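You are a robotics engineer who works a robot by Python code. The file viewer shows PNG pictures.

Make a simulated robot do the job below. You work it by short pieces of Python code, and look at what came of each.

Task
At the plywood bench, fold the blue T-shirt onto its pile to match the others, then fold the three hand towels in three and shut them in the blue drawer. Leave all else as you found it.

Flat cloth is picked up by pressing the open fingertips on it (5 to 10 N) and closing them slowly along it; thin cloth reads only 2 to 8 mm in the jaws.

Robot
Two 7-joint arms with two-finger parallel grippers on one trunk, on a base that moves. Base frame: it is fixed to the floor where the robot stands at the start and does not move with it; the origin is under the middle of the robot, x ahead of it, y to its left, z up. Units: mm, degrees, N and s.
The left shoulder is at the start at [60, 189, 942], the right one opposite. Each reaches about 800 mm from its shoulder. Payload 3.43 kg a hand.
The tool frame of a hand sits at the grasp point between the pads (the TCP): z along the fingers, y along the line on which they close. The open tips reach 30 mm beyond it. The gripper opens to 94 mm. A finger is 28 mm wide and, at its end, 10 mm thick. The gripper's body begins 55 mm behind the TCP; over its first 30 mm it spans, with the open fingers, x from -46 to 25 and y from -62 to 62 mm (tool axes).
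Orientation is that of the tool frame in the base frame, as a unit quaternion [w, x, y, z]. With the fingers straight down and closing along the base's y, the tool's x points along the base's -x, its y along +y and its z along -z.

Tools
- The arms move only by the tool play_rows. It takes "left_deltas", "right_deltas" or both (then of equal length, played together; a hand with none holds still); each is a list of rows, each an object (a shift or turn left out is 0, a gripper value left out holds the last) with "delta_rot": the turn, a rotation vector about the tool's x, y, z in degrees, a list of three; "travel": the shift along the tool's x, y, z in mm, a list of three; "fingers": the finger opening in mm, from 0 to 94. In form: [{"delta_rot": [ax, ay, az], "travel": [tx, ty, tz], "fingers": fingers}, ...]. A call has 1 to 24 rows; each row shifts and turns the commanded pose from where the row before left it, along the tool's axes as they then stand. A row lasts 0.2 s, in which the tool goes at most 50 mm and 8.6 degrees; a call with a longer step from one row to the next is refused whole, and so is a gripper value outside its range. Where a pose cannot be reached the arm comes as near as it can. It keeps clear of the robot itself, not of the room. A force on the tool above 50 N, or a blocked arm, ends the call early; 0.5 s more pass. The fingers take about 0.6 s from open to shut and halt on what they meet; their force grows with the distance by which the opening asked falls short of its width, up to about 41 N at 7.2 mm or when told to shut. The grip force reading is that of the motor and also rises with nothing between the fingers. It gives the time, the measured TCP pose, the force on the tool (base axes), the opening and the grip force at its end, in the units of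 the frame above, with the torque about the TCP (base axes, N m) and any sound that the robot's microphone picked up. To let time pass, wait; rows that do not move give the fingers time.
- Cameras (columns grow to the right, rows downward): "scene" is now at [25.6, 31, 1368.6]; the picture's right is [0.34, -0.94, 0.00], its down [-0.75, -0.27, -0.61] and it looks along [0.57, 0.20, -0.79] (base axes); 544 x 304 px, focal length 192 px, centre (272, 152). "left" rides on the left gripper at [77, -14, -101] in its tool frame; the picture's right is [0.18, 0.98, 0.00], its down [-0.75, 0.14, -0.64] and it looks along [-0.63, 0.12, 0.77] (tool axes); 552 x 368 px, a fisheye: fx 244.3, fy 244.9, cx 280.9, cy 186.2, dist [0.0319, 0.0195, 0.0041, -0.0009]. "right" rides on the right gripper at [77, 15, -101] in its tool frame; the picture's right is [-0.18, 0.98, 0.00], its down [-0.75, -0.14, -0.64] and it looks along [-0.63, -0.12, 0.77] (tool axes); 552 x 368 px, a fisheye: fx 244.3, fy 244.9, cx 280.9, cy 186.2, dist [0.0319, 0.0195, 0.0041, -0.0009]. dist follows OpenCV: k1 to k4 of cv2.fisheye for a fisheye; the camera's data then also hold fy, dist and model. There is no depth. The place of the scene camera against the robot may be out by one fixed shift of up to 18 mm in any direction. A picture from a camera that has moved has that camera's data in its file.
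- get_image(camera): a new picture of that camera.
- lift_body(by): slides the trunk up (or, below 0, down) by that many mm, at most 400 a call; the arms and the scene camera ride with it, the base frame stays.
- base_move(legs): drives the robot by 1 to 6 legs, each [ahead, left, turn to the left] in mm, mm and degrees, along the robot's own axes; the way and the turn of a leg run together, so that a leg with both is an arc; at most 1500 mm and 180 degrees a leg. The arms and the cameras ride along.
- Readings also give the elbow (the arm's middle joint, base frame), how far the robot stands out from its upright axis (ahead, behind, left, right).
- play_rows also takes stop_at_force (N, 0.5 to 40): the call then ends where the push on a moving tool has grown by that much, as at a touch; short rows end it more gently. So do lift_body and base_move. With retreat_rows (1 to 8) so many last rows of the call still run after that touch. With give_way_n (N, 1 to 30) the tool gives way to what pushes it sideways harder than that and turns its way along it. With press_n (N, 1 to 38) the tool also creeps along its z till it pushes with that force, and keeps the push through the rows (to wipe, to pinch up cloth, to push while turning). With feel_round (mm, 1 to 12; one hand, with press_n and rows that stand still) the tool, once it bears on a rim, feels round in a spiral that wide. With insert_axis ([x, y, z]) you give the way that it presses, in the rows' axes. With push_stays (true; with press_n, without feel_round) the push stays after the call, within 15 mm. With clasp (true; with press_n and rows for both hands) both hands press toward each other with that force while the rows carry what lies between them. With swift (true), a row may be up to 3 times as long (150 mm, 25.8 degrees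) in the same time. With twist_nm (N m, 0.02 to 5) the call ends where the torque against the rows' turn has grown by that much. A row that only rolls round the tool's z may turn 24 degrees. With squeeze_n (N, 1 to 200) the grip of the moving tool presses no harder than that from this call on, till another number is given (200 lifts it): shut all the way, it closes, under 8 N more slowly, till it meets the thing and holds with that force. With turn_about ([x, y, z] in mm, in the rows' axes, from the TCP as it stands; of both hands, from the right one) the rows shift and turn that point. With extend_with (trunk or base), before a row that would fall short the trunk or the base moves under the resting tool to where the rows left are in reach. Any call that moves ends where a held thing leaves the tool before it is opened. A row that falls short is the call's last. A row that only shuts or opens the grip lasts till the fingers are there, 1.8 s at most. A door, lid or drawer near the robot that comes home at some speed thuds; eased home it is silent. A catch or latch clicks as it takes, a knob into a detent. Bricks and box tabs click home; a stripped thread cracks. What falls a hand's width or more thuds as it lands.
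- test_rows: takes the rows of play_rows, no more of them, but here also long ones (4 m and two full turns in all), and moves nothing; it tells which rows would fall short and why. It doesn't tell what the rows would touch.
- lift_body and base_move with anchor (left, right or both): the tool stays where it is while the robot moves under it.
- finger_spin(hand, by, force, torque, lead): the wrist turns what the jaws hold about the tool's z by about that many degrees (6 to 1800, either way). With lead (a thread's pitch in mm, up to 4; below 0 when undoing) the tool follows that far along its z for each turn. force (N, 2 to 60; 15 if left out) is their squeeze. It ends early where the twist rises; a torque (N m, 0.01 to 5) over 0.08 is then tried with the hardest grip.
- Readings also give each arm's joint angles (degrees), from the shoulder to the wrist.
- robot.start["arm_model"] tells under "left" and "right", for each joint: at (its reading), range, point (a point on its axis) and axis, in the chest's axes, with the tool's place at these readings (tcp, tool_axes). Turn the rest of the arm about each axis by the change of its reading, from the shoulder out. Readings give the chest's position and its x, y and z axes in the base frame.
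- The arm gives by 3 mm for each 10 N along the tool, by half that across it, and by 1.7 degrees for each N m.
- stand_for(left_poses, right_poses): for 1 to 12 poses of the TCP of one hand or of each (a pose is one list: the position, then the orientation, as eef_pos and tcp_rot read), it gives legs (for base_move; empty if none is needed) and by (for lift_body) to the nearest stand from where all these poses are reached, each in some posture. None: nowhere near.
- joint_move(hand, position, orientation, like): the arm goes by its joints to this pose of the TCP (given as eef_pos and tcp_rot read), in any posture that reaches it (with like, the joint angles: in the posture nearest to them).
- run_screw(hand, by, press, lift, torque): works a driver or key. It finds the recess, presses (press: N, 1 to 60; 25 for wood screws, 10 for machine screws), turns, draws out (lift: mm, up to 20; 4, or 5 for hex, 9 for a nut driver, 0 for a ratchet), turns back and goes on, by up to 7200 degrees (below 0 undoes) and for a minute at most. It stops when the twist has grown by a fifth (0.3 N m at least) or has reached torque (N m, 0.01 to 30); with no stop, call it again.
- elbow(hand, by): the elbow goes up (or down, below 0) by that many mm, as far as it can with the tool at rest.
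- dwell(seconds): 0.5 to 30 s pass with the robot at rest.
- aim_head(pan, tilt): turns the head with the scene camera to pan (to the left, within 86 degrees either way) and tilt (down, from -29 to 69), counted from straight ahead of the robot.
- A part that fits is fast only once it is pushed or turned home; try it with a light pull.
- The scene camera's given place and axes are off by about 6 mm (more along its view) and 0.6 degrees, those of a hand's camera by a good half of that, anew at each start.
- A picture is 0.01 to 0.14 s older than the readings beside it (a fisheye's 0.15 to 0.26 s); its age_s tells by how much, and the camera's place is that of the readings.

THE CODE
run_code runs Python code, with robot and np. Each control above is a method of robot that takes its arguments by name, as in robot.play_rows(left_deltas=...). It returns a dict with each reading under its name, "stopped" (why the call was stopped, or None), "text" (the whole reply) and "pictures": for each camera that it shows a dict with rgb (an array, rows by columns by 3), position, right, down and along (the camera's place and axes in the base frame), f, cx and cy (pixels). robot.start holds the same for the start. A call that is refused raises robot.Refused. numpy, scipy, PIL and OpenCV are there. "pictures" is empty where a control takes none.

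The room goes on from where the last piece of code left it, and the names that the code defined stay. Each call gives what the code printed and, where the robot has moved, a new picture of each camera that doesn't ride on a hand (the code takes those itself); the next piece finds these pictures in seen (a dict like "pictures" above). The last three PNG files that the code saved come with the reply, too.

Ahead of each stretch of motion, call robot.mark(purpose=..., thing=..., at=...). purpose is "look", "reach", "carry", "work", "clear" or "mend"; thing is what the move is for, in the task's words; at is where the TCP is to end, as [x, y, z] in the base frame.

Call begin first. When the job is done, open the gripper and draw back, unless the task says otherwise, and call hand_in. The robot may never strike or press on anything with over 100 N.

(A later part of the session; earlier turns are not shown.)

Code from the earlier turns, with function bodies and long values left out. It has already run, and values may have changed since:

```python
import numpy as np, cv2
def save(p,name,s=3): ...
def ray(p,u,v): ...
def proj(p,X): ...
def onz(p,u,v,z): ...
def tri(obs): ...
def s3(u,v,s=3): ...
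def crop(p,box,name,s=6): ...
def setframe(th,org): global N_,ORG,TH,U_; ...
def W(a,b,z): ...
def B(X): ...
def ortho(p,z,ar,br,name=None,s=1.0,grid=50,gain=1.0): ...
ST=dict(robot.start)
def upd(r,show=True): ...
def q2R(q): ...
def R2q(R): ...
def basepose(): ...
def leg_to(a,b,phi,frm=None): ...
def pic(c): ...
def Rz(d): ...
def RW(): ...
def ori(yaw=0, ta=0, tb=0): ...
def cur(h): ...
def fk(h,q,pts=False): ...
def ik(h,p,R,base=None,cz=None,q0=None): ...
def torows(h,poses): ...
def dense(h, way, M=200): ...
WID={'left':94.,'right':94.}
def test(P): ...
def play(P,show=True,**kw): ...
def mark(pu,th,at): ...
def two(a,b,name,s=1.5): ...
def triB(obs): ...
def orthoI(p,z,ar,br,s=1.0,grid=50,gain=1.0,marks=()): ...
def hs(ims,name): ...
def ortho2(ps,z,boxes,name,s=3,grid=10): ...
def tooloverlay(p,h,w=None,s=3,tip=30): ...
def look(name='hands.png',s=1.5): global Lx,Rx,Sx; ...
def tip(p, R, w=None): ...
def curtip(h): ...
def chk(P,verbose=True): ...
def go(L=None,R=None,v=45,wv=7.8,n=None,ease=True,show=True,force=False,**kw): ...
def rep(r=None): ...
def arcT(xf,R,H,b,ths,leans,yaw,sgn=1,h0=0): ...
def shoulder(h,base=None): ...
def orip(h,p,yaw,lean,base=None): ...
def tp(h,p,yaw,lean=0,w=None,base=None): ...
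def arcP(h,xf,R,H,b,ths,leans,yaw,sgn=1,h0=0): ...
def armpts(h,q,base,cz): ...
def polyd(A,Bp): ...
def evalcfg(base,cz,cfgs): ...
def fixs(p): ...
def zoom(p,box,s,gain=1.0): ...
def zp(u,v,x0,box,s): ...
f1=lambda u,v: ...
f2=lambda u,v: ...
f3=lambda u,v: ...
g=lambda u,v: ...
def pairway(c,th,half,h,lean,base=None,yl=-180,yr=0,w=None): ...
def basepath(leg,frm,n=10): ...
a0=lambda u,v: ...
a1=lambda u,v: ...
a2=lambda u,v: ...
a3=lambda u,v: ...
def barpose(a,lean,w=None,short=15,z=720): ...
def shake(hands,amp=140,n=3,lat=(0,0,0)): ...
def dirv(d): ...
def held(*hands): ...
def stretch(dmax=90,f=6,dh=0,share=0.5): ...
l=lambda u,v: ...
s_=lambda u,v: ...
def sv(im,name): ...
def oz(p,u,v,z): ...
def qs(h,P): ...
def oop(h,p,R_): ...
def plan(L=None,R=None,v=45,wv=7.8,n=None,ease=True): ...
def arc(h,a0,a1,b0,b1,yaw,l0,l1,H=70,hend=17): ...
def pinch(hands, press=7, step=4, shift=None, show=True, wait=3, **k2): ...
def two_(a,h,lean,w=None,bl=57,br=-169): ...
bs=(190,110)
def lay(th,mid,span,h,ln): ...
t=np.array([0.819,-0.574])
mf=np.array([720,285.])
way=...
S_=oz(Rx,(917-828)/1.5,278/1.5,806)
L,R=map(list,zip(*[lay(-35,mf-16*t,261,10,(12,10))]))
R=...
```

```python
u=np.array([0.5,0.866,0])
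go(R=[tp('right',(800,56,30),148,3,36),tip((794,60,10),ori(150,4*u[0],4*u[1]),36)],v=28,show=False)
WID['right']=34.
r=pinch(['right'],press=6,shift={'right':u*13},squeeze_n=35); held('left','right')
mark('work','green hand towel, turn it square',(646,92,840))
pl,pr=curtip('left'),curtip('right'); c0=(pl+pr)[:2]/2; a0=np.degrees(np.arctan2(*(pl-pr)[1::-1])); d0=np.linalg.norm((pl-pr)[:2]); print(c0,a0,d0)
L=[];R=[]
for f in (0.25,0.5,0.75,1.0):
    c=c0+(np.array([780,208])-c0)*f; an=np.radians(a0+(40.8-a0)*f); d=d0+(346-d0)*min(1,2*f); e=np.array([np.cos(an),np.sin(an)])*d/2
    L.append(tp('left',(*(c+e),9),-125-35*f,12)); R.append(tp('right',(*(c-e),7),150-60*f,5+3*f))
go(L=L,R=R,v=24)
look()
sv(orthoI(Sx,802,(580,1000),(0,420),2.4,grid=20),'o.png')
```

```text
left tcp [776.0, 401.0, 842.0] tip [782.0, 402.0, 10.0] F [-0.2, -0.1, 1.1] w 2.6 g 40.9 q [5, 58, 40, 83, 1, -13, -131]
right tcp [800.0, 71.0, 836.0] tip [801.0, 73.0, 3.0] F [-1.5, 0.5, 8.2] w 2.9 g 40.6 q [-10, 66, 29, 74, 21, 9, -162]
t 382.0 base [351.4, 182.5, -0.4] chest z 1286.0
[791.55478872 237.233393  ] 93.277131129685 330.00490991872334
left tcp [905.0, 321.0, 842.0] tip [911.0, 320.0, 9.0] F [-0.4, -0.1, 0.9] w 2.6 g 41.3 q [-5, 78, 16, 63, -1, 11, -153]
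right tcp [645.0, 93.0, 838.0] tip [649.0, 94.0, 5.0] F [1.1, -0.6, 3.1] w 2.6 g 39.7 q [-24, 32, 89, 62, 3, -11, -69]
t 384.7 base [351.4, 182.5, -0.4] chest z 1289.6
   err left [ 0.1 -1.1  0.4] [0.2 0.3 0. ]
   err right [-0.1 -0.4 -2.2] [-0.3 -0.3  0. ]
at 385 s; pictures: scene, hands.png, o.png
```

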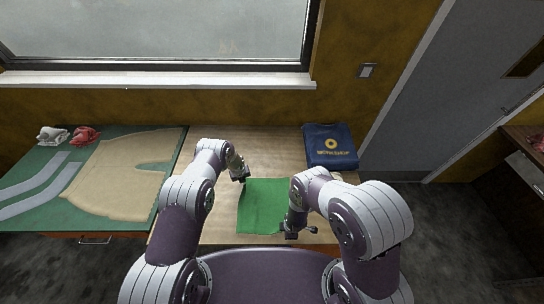

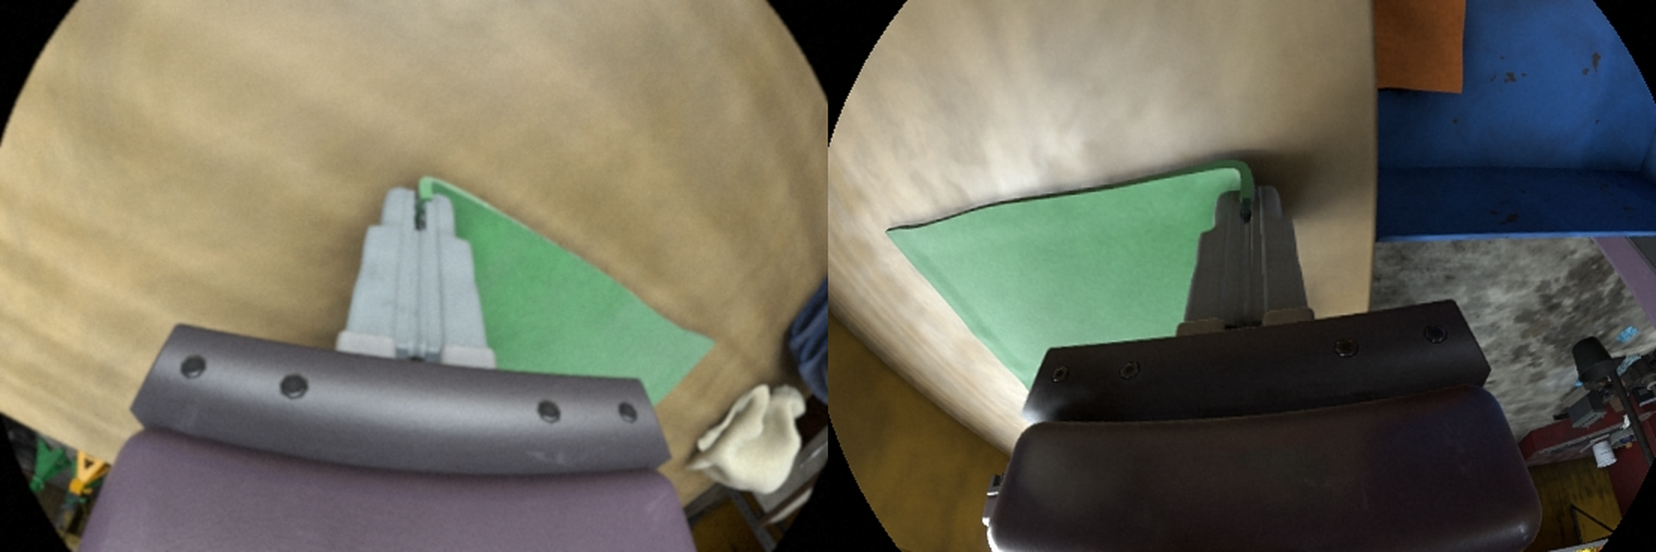

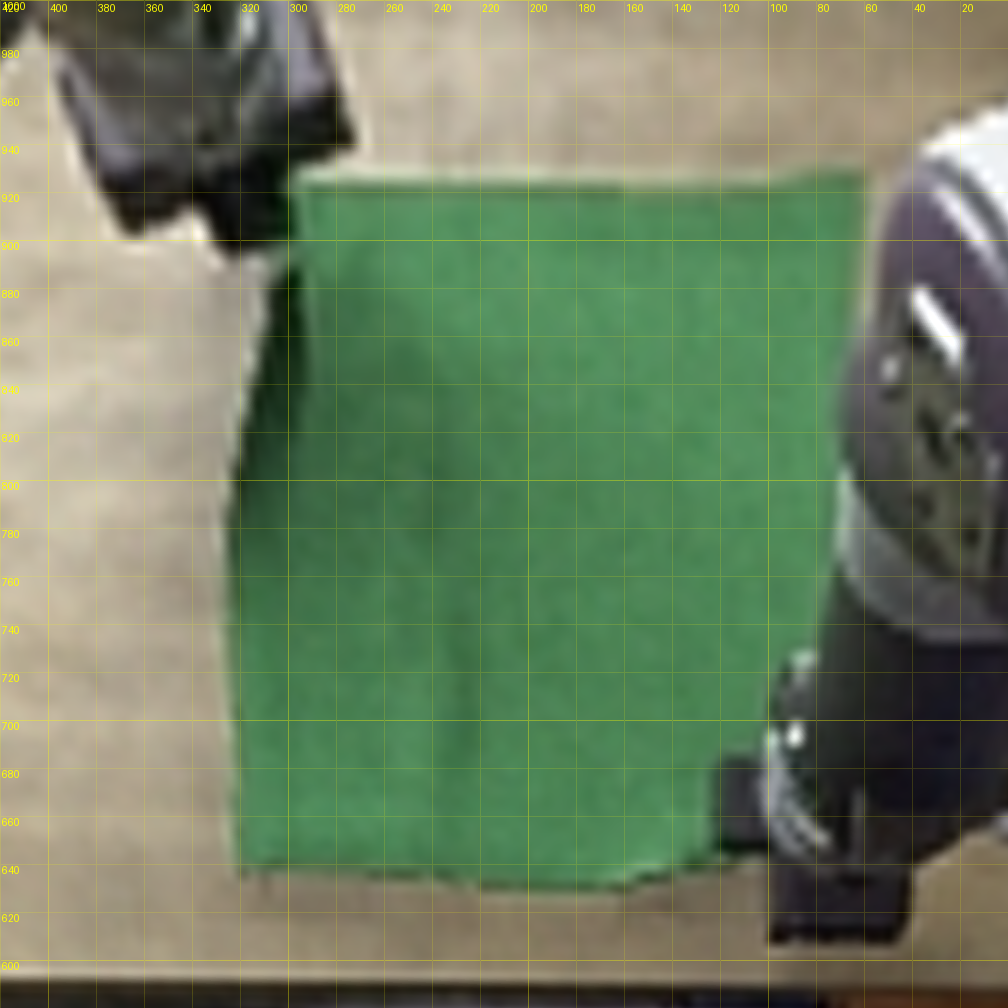

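```python
mark('reach','near left corner of the green hand towel',(641,314,842))
WID['left']=3.
L=[tp('left',(912,326,9),-160,12,16),tp('left',(900,348,42),-152,11,26),tp('left',(770,338,68),-122,8,36),tp('left',(655,317,42),-94,5,36),tp('left',(641,314,12),-90,4.5,36)]
go(L=L,v=42)
look()
hs([orthoI(Sx,802,(600,960),(20,380),2,grid=20),orthoI(Lx,802,(600,720),(260,380),6,grid=10)],'o.png')
```

```text
left tcp [638.0, 316.0, 844.0] tip [640.0, 315.0, 11.0] F [-0.3, 0.0, 1.1] w 34.8 g 0.0 q [-13, 41, 68, 85, -1, -19, -76]
right tcp [645.0, 93.0, 838.0] tip [649.0, 94.0, 5.0] F [0.8, -0.2, 2.5] w 2.6 g 40.4 q [-24, 33, 84, 67, 2, -13, -69]
t 388.5 base [351.4, 182.5, -0.4] chest z 1284.5
   err left [-0.9  1.  -0.9] [-0.3 -0.2 -0.1]
at 388 s; pictures: scene, hands.png, o.png
```

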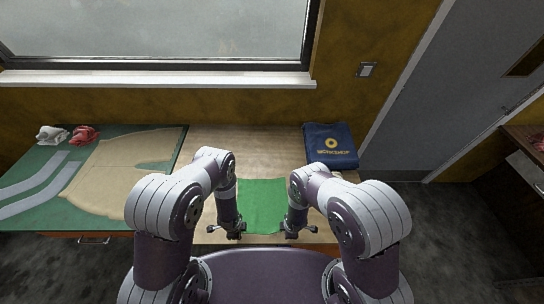

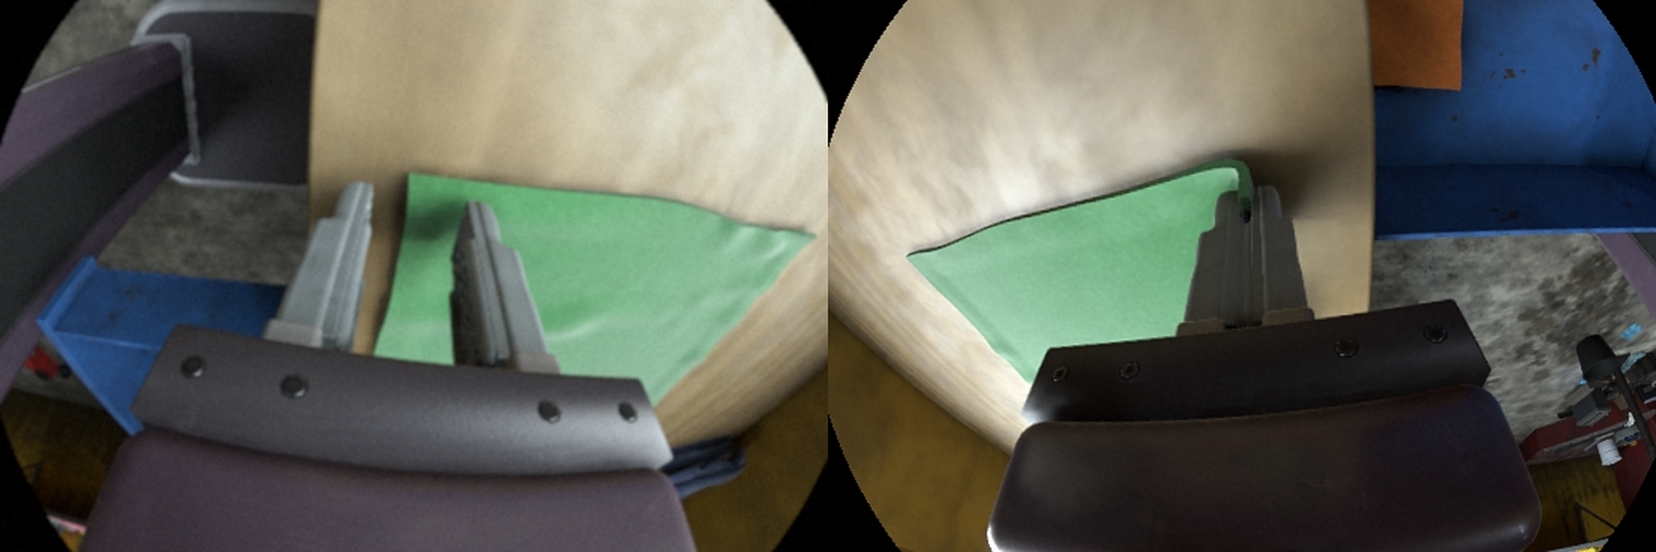

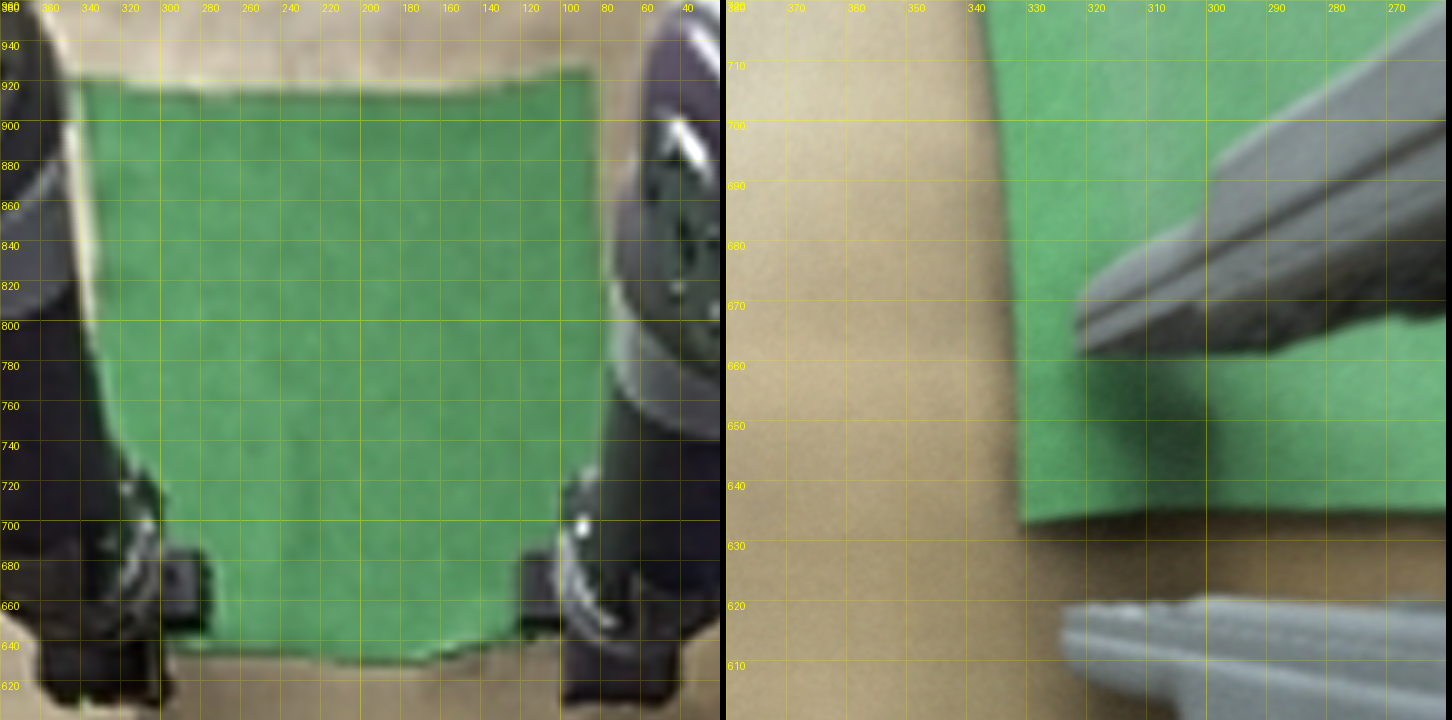

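```python
mark('work','green hand towel, first fold',(812,327,850))
WID['left']=35.
r=pinch(['left'],press=6,shift={'left':(12,0,1)},wait=4,squeeze_n=35); held('left','right')
L=arc('left',652,813,315,328,-90,5,12); R=arc('right',649,811,94,107,90,8,12)
go(L=L,R=R,v=26)
look()
hs([orthoI(Lx,804,(690,970),(260,400),3,grid=20),orthoI(Sx,804,(690,970),(50,370),3,grid=20),orthoI(Rx,804,(690,970),(50,190),3,grid=20)],'o.png')
```

```text
left tcp [651.0, 314.0, 835.0] tip [654.0, 314.0, 2.0] F [-0.6, 0.2, 1.8] w 0.0 g 0.4 q [-13, 44, 66, 82, -1, -17, -76]
right tcp [645.0, 93.0, 838.0] tip [649.0, 94.0, 5.0] F [0.8, -0.1, 2.6] w 2.6 g 39.7 q [-24, 33, 84, 67, 2, -13, -69]
t 391.4 base [351.4, 182.5, -0.4] chest z 1284.5
Traceback (most recent call last):
  File "code152", line 3, in <module>
    r=pinch(['left'],press=6,shift={'left':(12,0,1)},wait=4,squeeze_n=35); held('left','right')
                                                                           ~~~~^^^^^^^^^^^^^^^^
  File "code76", line 5, in held
    if ST[h+'_gripper_width']<2: raise RuntimeError(h+' pinch is empty')
                                 ^^^^^^^^^^^^^^^^^^^^^^^^^^^^^^^^^^^^^^^
RuntimeError: left pinch is empty
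at 391 s; pictures: scene
```

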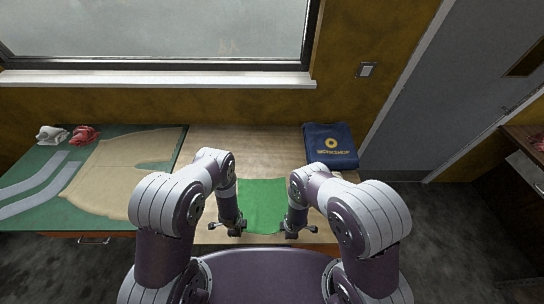

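```python
look()
print(ST['text'][:700])
hs([zoom(Lx,(220,80,400,220),5,1.1),orthoI(Lx,802,(600,720),(260,380),6,grid=10)],'o.png')
```

```text
clock: 391.4
left_eef_pos: [518.8, 504.0, 834.6]
left_tcp_rot: [0.033, 0.585, 0.81, 0.025]
left_ft_force: [-0.6, 0.2, 1.8]
left_torque: [0.0, -0.03, 0.0]
left_gripper_width: 0.0
left_finger_force: 0.4
left_joint angles: [-12.6, 44.1, 66.1, 81.7, -1.3, -16.7, -75.7]
left_elbow: [522.0, 504.9, 1311.9]
right_eef_pos: [582.5, 291.7, 837.9]
right_tcp_rot: [-0.068, 0.809, -0.583, 0.019]
right_ft_force: [0.8, -0.1, 2.6]
right_torque: [-0.02, 0.04, 0.07]
right_gripper_width: 2.6
right_finger_force: 39.7
right_joint angles: [-24.0, 33.0, 84.5, 67.0, 2.2, -12.7, -68.7]
right_elbow: [549.0, 263.8, 1314.0]
left joints allow a turn about the tool's z of: [90.0, -240.0]
trunk travel left (down, up): [-857
at 391 s; pictures: hands.png, o.png
```

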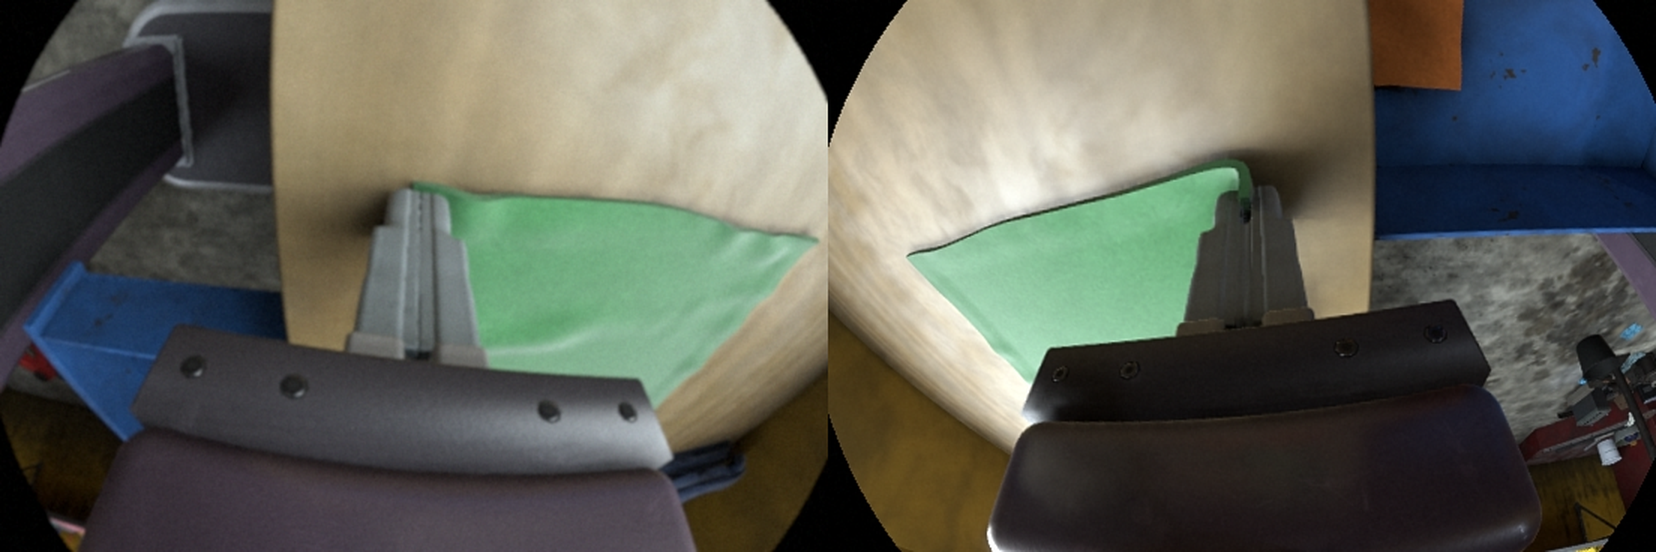

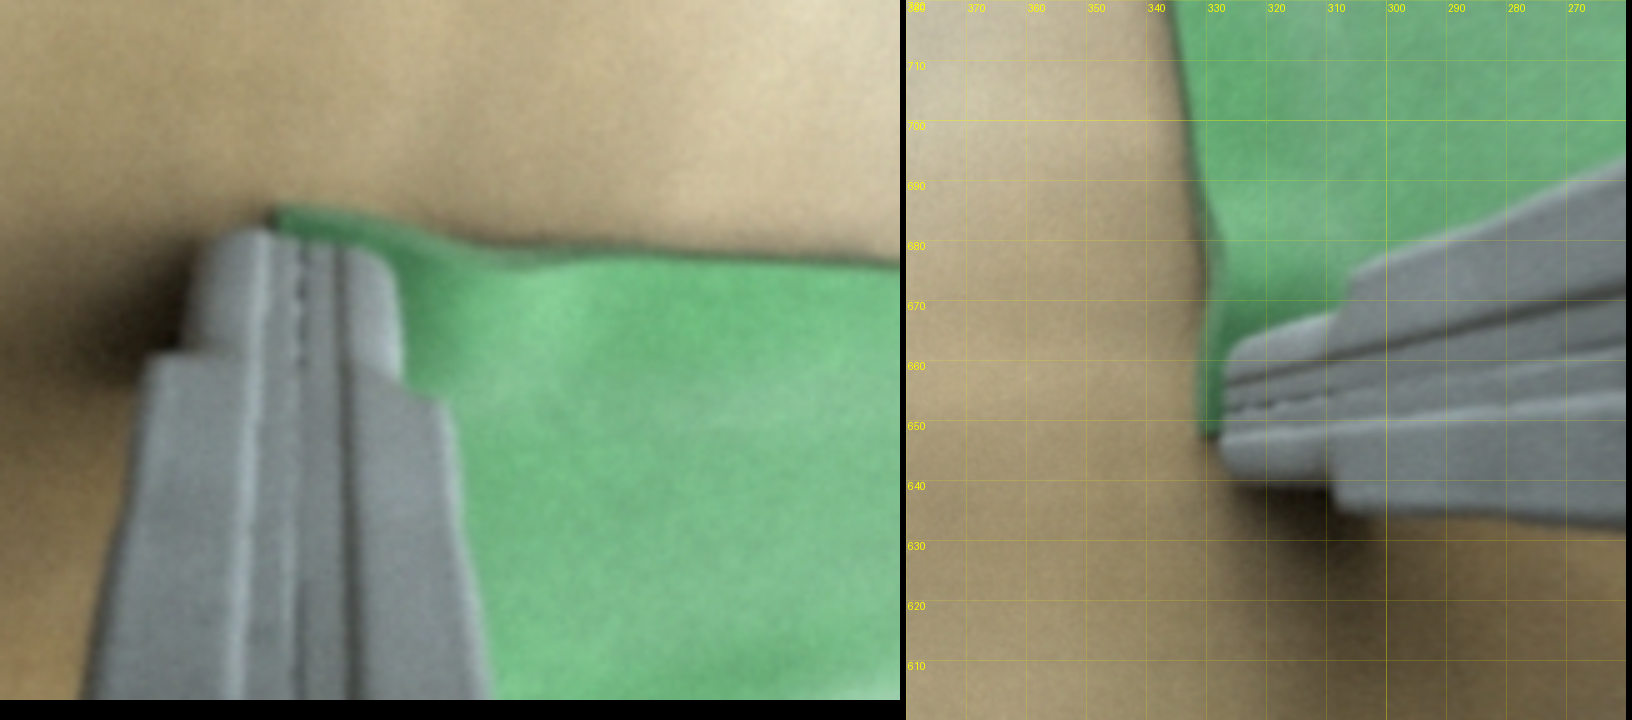

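```python
mark('mend','near left corner of the green hand towel',(648,314,836))
go(L=[tp('left',(651,314,10),-90,3,8),tp('left',(645,314,9),-90,1.5,36)],n=4,show=False)
look()
hs([zoom(Lx,(220,80,400,220),5,1.1),orthoI(Lx,802,(600,720),(260,380),6,grid=10)],'o.png')
```

```text
at 393 s; pictures: scene, hands.png, o.png
```

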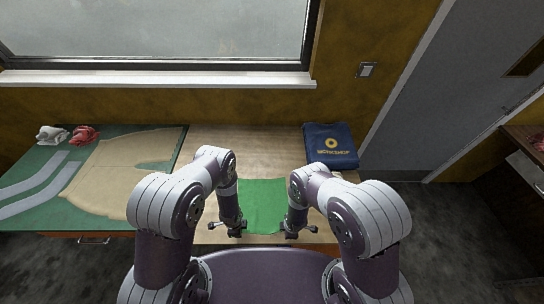

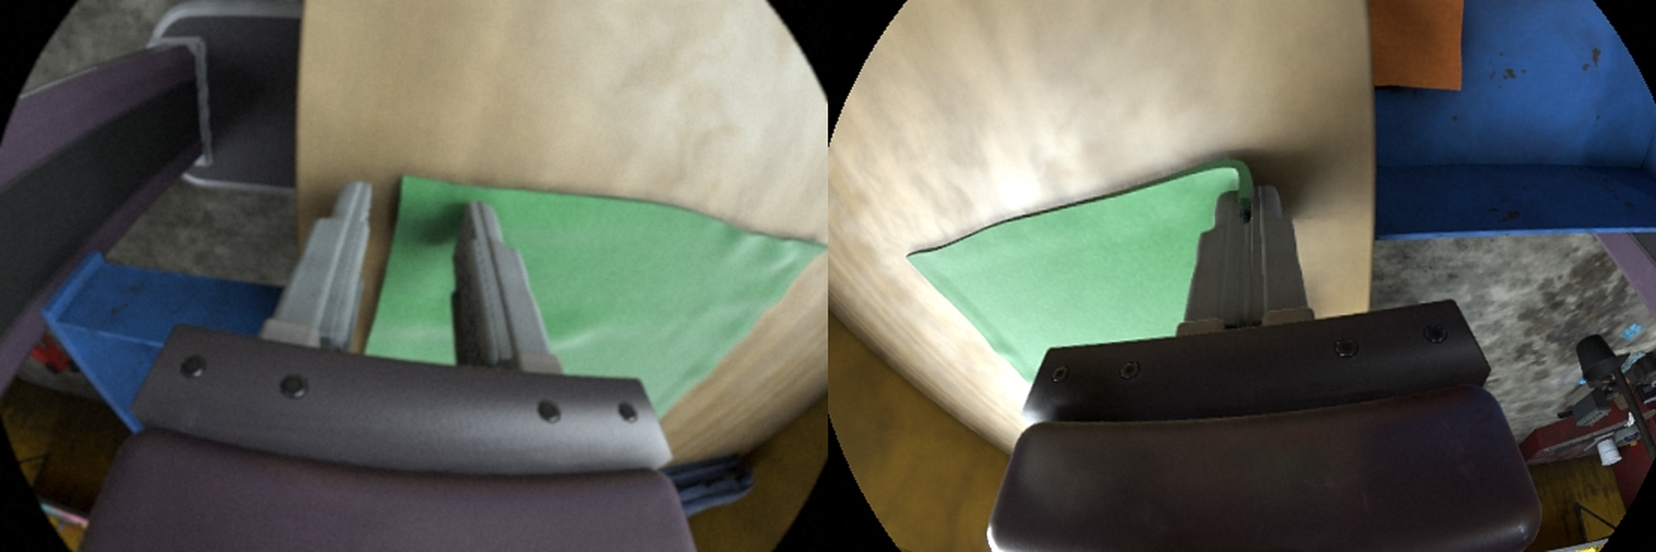

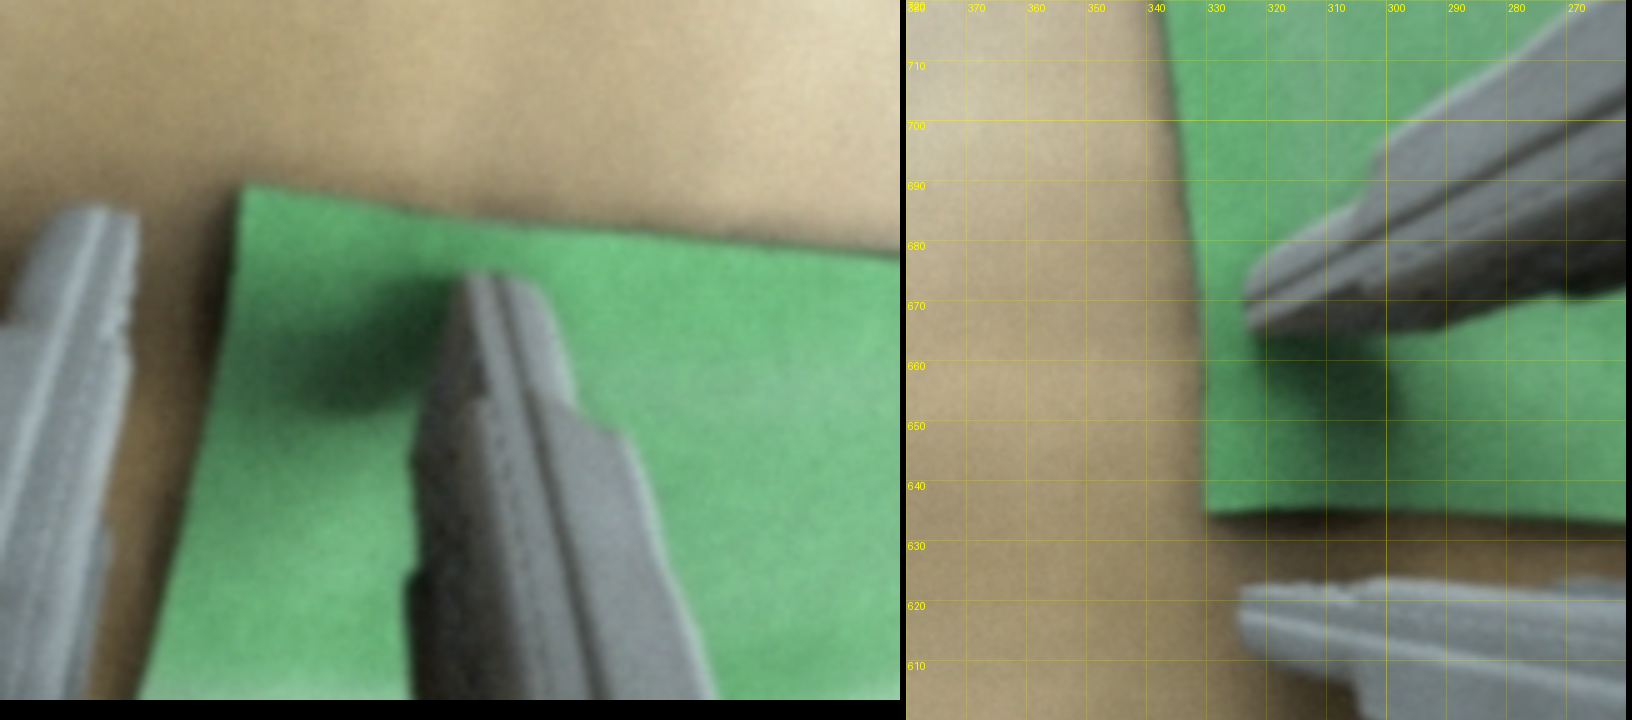

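```python
go(L=[tp('left',(639,314,6),-90,1.5)],n=1,show=False)
r=pinch(['left'],press=7,shift={'left':(11,0,0)},wait=4,squeeze_n=35); held('left','right')
mark('work','green hand towel, first fold',(812,327,850))
L=arc('left',651,812,315,328,-90,3,12); R=arc('right',649,811,94,107,90,8,12)
go(L=L,R=R,v=26)
look()
hs([orthoI(Lx,804,(690,970),(260,400),3,grid=20),orthoI(Sx,804,(690,970),(50,370),3,grid=20),orthoI(Rx,804,(690,970),(50,190),3,grid=20)],'o.png')
```

```text
left tcp [648.0, 314.0, 836.0] tip [649.0, 314.0, 3.0] F [-2.3, -2.0, 11.0] w 4.3 g 33.9 q [-13, 45, 64, 81, 0, -11, -76]
right tcp [644.0, 92.0, 838.0] tip [648.0, 94.0, 5.0] F [0.9, 0.4, 2.6] w 2.6 g 39.2 q [-24, 33, 84, 67, 2, -13, -69]
t 396.0 base [351.4, 182.5, -0.4] chest z 1284.4
left tcp [806.0, 329.0, 847.0] tip [813.0, 329.0, 14.0] F [-0.4, -0.1, 1.4] w 2.6 g 40.9 q [-6, 53, 50, 68, 5, -4, -89]
right tcp [806.0, 105.0, 848.0] tip [812.0, 107.0, 16.0] F [0.8, -0.4, 0.4] w 2.6 g 39.9 q [-16, 56, 45, 68, -14, 0, -60]
t 398.5 base [351.4, 182.5, -0.4] chest z 1284.5
   err left [ 0.7  0.4 -2.6] [ 0.2 -0.2 -0. ]
   err right [ 1.1 -0.5 -1.2] [ 0.1  0.5 -0.1]
at 399 s; pictures: scene, hands.png, o.png
```

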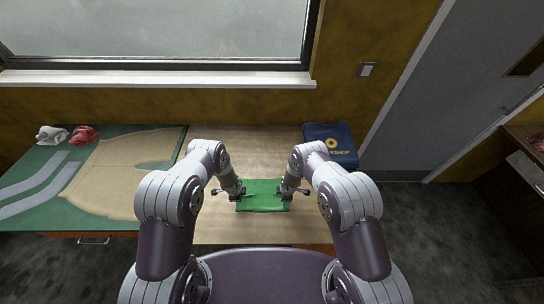

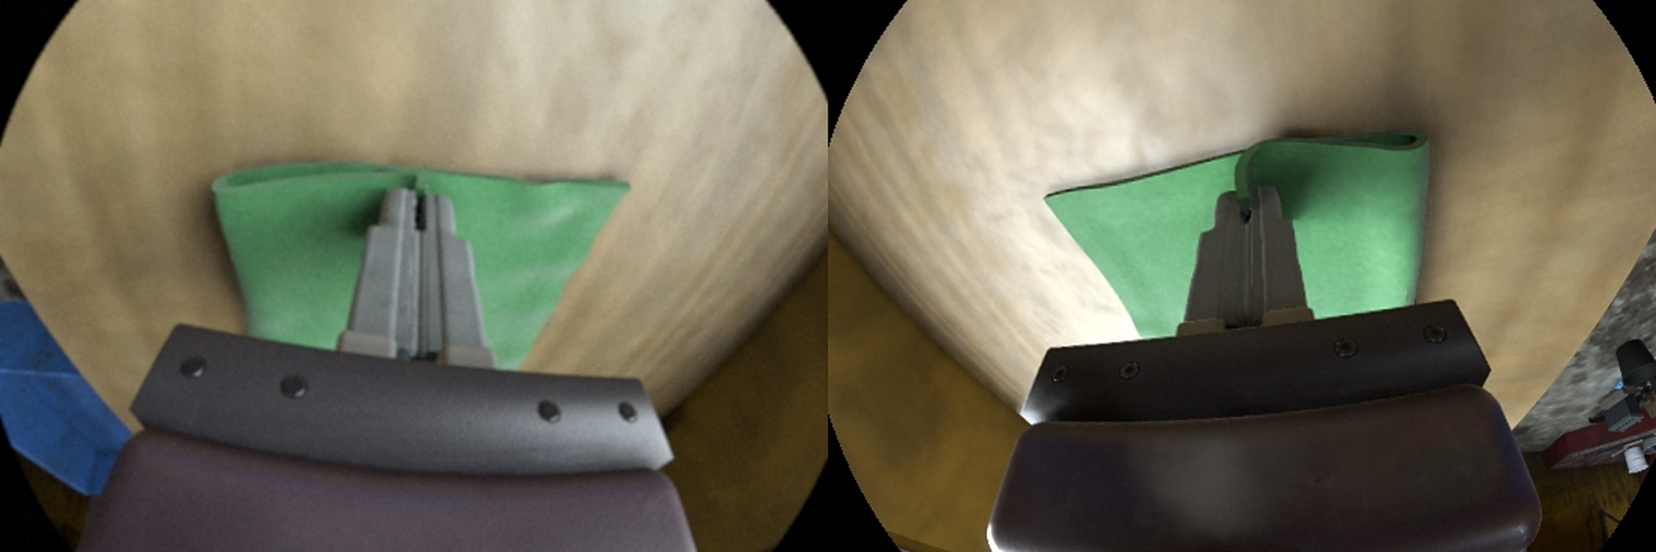

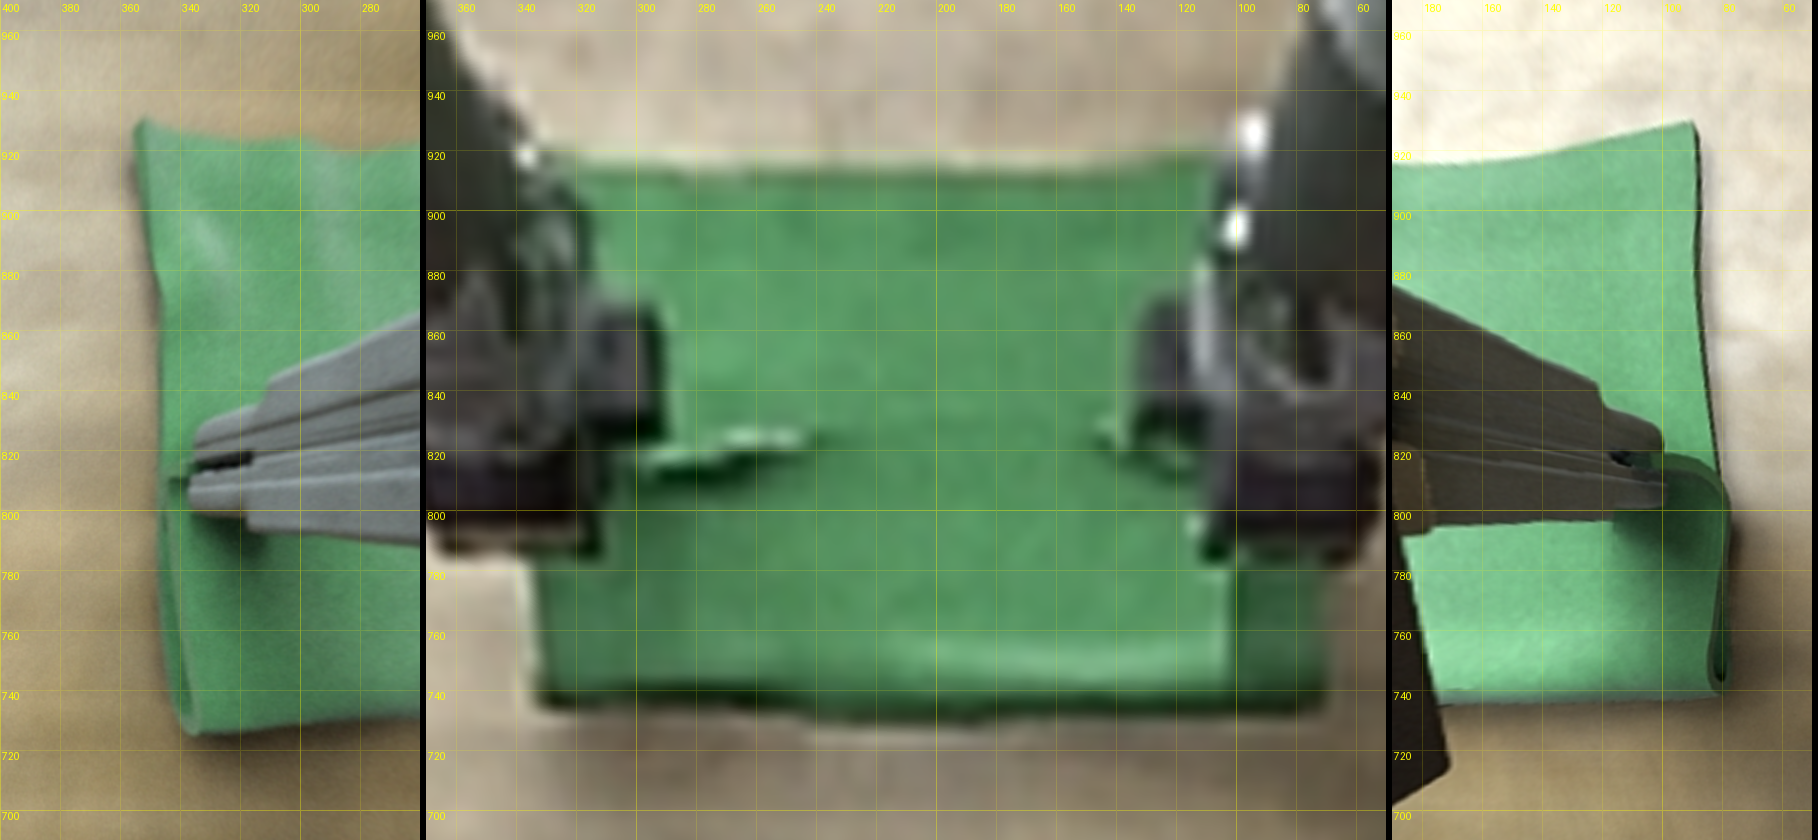

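```python
mark('reach','far corners of the green hand towel',(921,337,842))
WID['left']=WID['right']=3.
L=[tp('left',(819,329,15),-90,12,14),tp('left',(838,330,19),-90,9,28),tp('left',(880,334,34),-90,3,36),tp('left',(920,337,12),-90,-1.5,36)]
R=[tp('right',(818,107,15),90,12,14),tp('right',(837,107,19),90,9,28),tp('right',(880,107,34),90,3,36),tp('right',(921,107,12),90,-1.5,36)]
ok=chk(plan(L,R,22,5)); print(ok)
if ok:
    go(L=L,R=R,v=22,wv=5); look()
    hs([orthoI(Lx,802,(780,960),(260,400),4,grid=20),orthoI(Rx,802,(780,960),(50,190),4,grid=20)],'o.png')
```

```text
True
left tcp [921.0, 338.0, 845.0] tip [920.0, 338.0, 12.0] F [-0.1, 0.1, 1.0] w 35.7 g 0.0 q [-3, 85, 17, 37, 0, 42, -86]
right tcp [922.0, 107.0, 845.0] tip [921.0, 107.0, 12.0] F [0.5, -0.2, 0.5] w 35.7 g 0.1 q [-13, 101, -14, 50, 0, 44, -77]
t 400.7 base [351.4, 182.5, -0.4] chest z 1283.7
   err left [ 0.2  1.1 -0.3] [-0.1  0.1 -0. ]
   err right [-0.1  0.3 -0.1] [ 0.  -0.3 -0.2]
at 401 s; pictures: scene, hands.png, o.png
```

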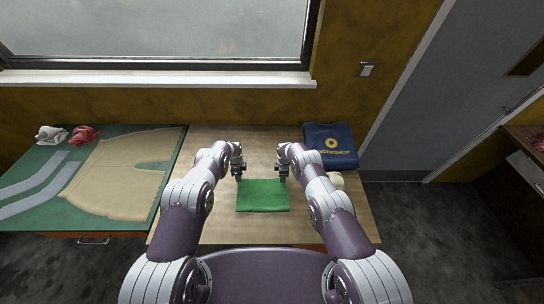

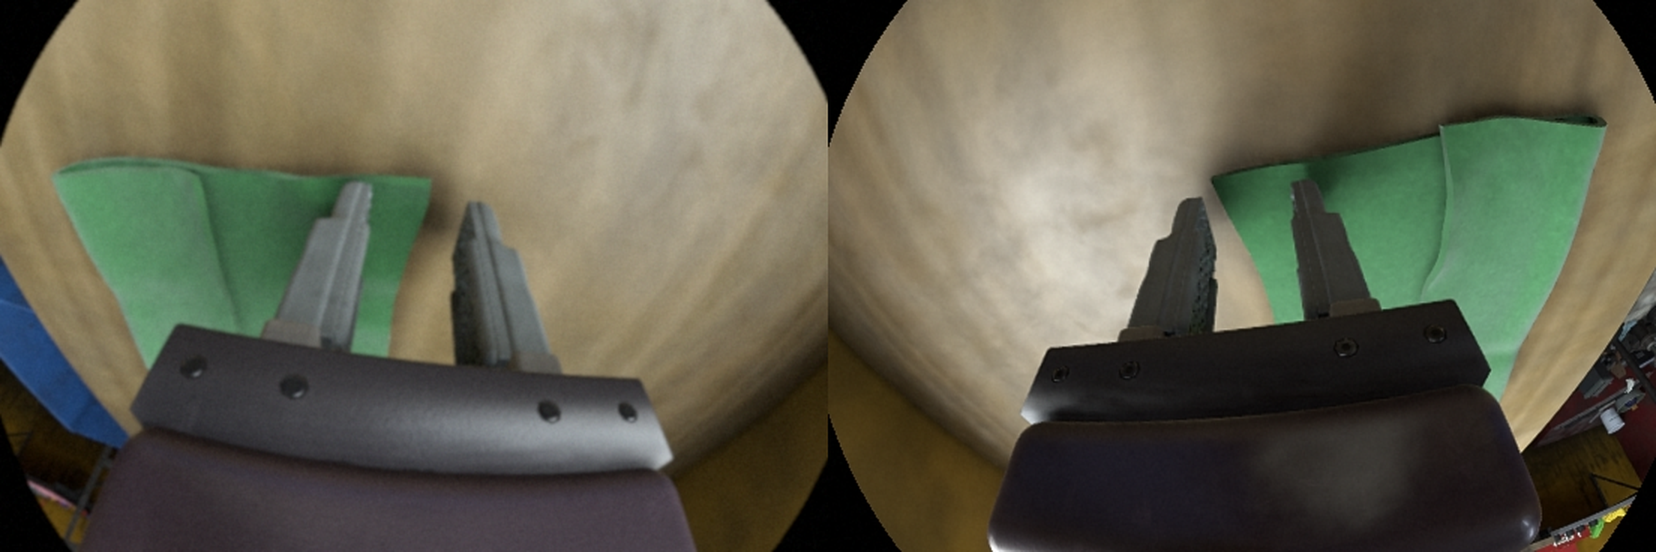

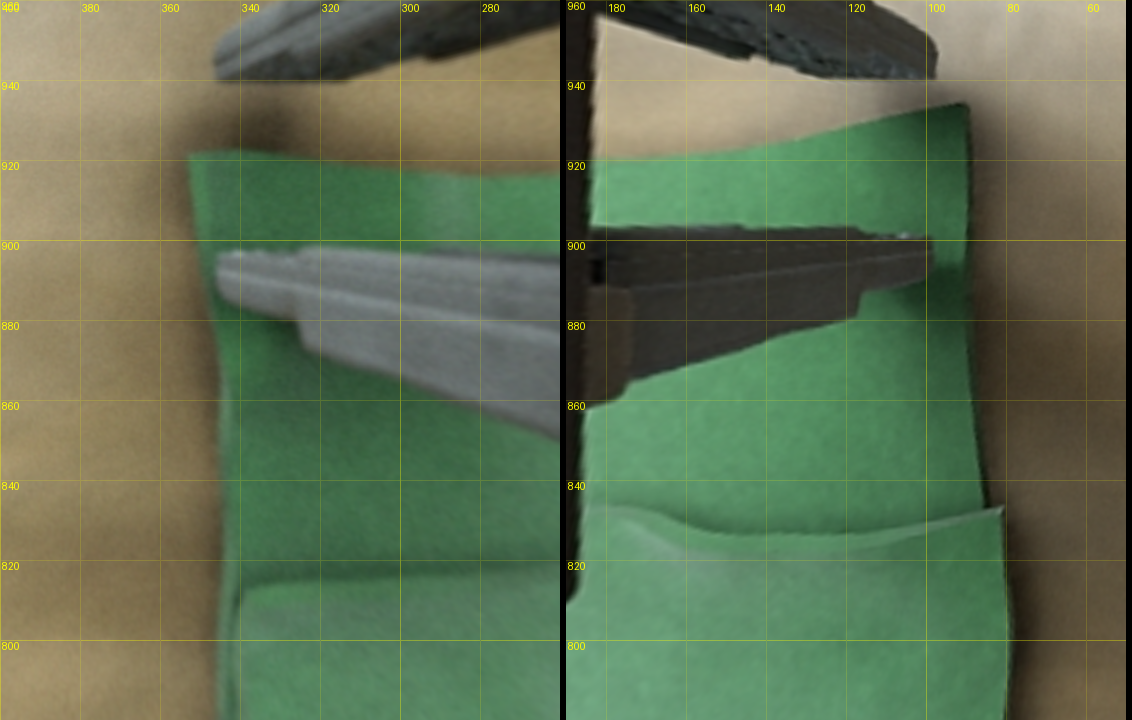

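```python
go(L=[tp('left',(921,337,7),-90,-1.5)],R=[tp('right',(927,107,7),90,-1.5)],n=1,show=False)
mark('work','green hand towel, second fold',(747,322,855))
r=pinch(['left','right'],press=7,shift={'left':(-11,0,0),'right':(-11,0,0)},wait=4,squeeze_n=35); held('left','right')
L=arc('left',910,747,337,323,-90,-1.5,0,H=72,hend=22); R=arc('right',916,757,107,97,90,-1.5,0,H=72,hend=22)
go(L=L,R=R,v=26)
look()
hs([orthoI(Lx,808,(690,870),(260,400),4,grid=20),orthoI(Rx,808,(690,870),(50,190),4,grid=20)],'o.png')
```

```text
left tcp [912.0, 336.0, 832.0] tip [911.0, 336.0, -1.0] F [1.5, 0.3, 5.6] w 2.6 g 40.6 q [-3, 85, 18, 38, 0, 40, -86]
right tcp [918.0, 107.0, 834.0] tip [917.0, 107.0, 2.0] F [2.2, 0.8, 6.8] w 2.6 g 41.1 q [-13, 102, -13, 48, 1, 44, -78]
t 404.9 base [351.5, 182.5, -0.4] chest z 1283.7
left tcp [746.0, 323.0, 852.0] tip [746.0, 323.0, 20.0] F [-0.2, 0.2, 1.0] w 2.6 g 41.5 q [-8, 51, 48, 76, -1, 5, -81]
right tcp [756.0, 97.0, 852.0] tip [756.0, 97.0, 19.0] F [0.3, -0.1, 0.1] w 2.6 g 41.1 q [-17, 74, 5, 100, -3, 2, -71]
t 408.1 base [351.4, 182.5, -0.4] chest z 1283.6
   err left [-1.2 -0.1 -2.5] [0.1 0.2 0.2]
   err right [-1.1 -0.1 -3.4] [-0.1  0.2  0.2]
at 408 s; pictures: scene, hands.png, o.png
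```

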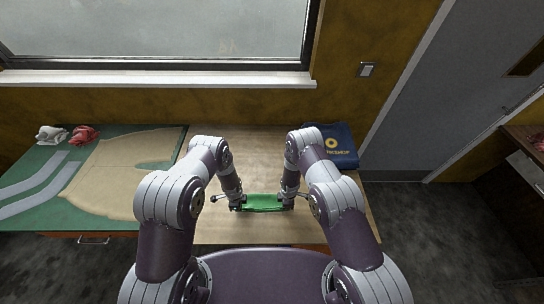

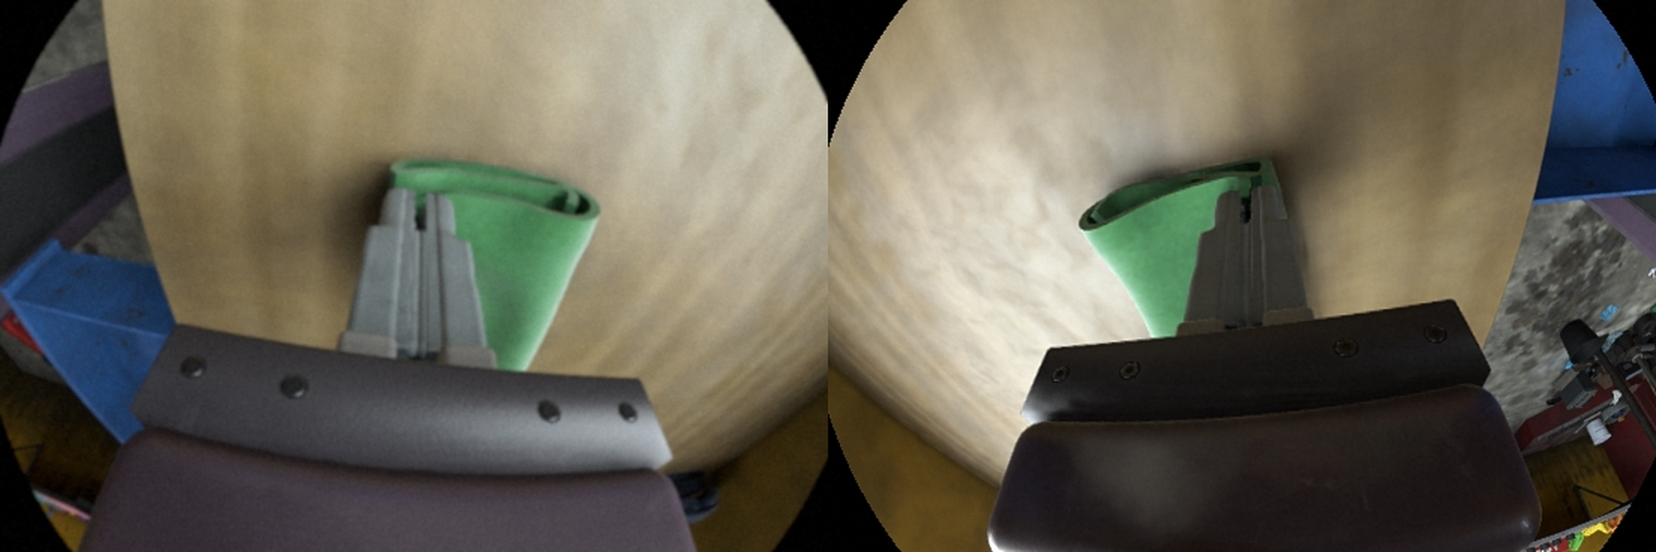

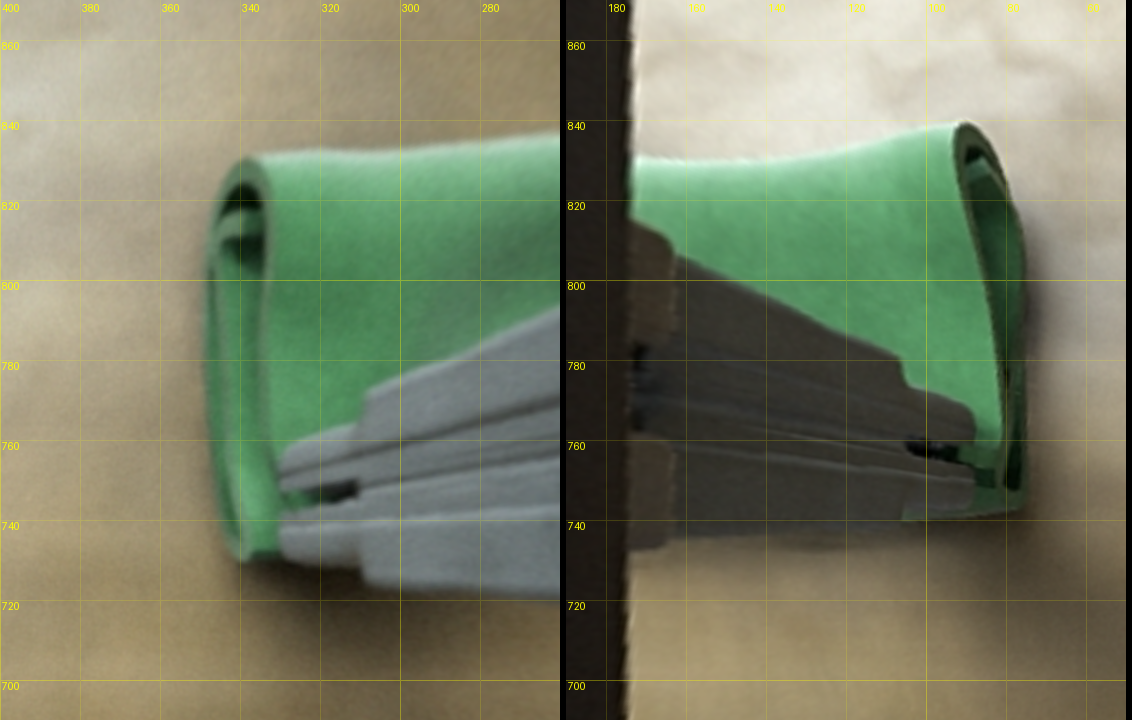

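```python
mark('reach','folded green hand towel',(739,322,842))
WID['left']=WID['right']=3.
go(L=[tp('left',(741,323,21),-90,4,22),tp('left',(739,322,15),-90,9,50)],R=[tp('right',(751,97,21),90,4,22),tp('right',(749,99,15),90,9,50)],n=5)
look()
hs([orthoI(Lx,808,(690,870),(260,400),4,grid=20),orthoI(Rx,808,(690,870),(50,190),4,grid=20)],'o.png')
sv(orthoI(Sx,810,(680,880),(50,370),4,grid=20),'z1.png')
```

```text
left tcp [734.0, 323.0, 848.0] tip [739.0, 323.0, 16.0] F [-0.1, 0.2, 0.8] w 50.5 g 0.0 q [-8, 43, 62, 74, 0, -8, -81]
right tcp [744.0, 98.0, 848.0] tip [749.0, 99.0, 15.0] F [0.5, -0.1, 0.1] w 49.9 g 0.1 q [-18, 71, 10, 106, 0, -15, -72]
t 409.9 base [351.4, 182.5, -0.4] chest z 1281.4
   err left [-0.1  0.6  0.7] [-0.1  0.1  0.1]
   err right [-0.4  0.3  0.2] [ 0.2  0.2 -0.1]
at 410 s; pictures: scene, hands.png, o.png, z1.png
```

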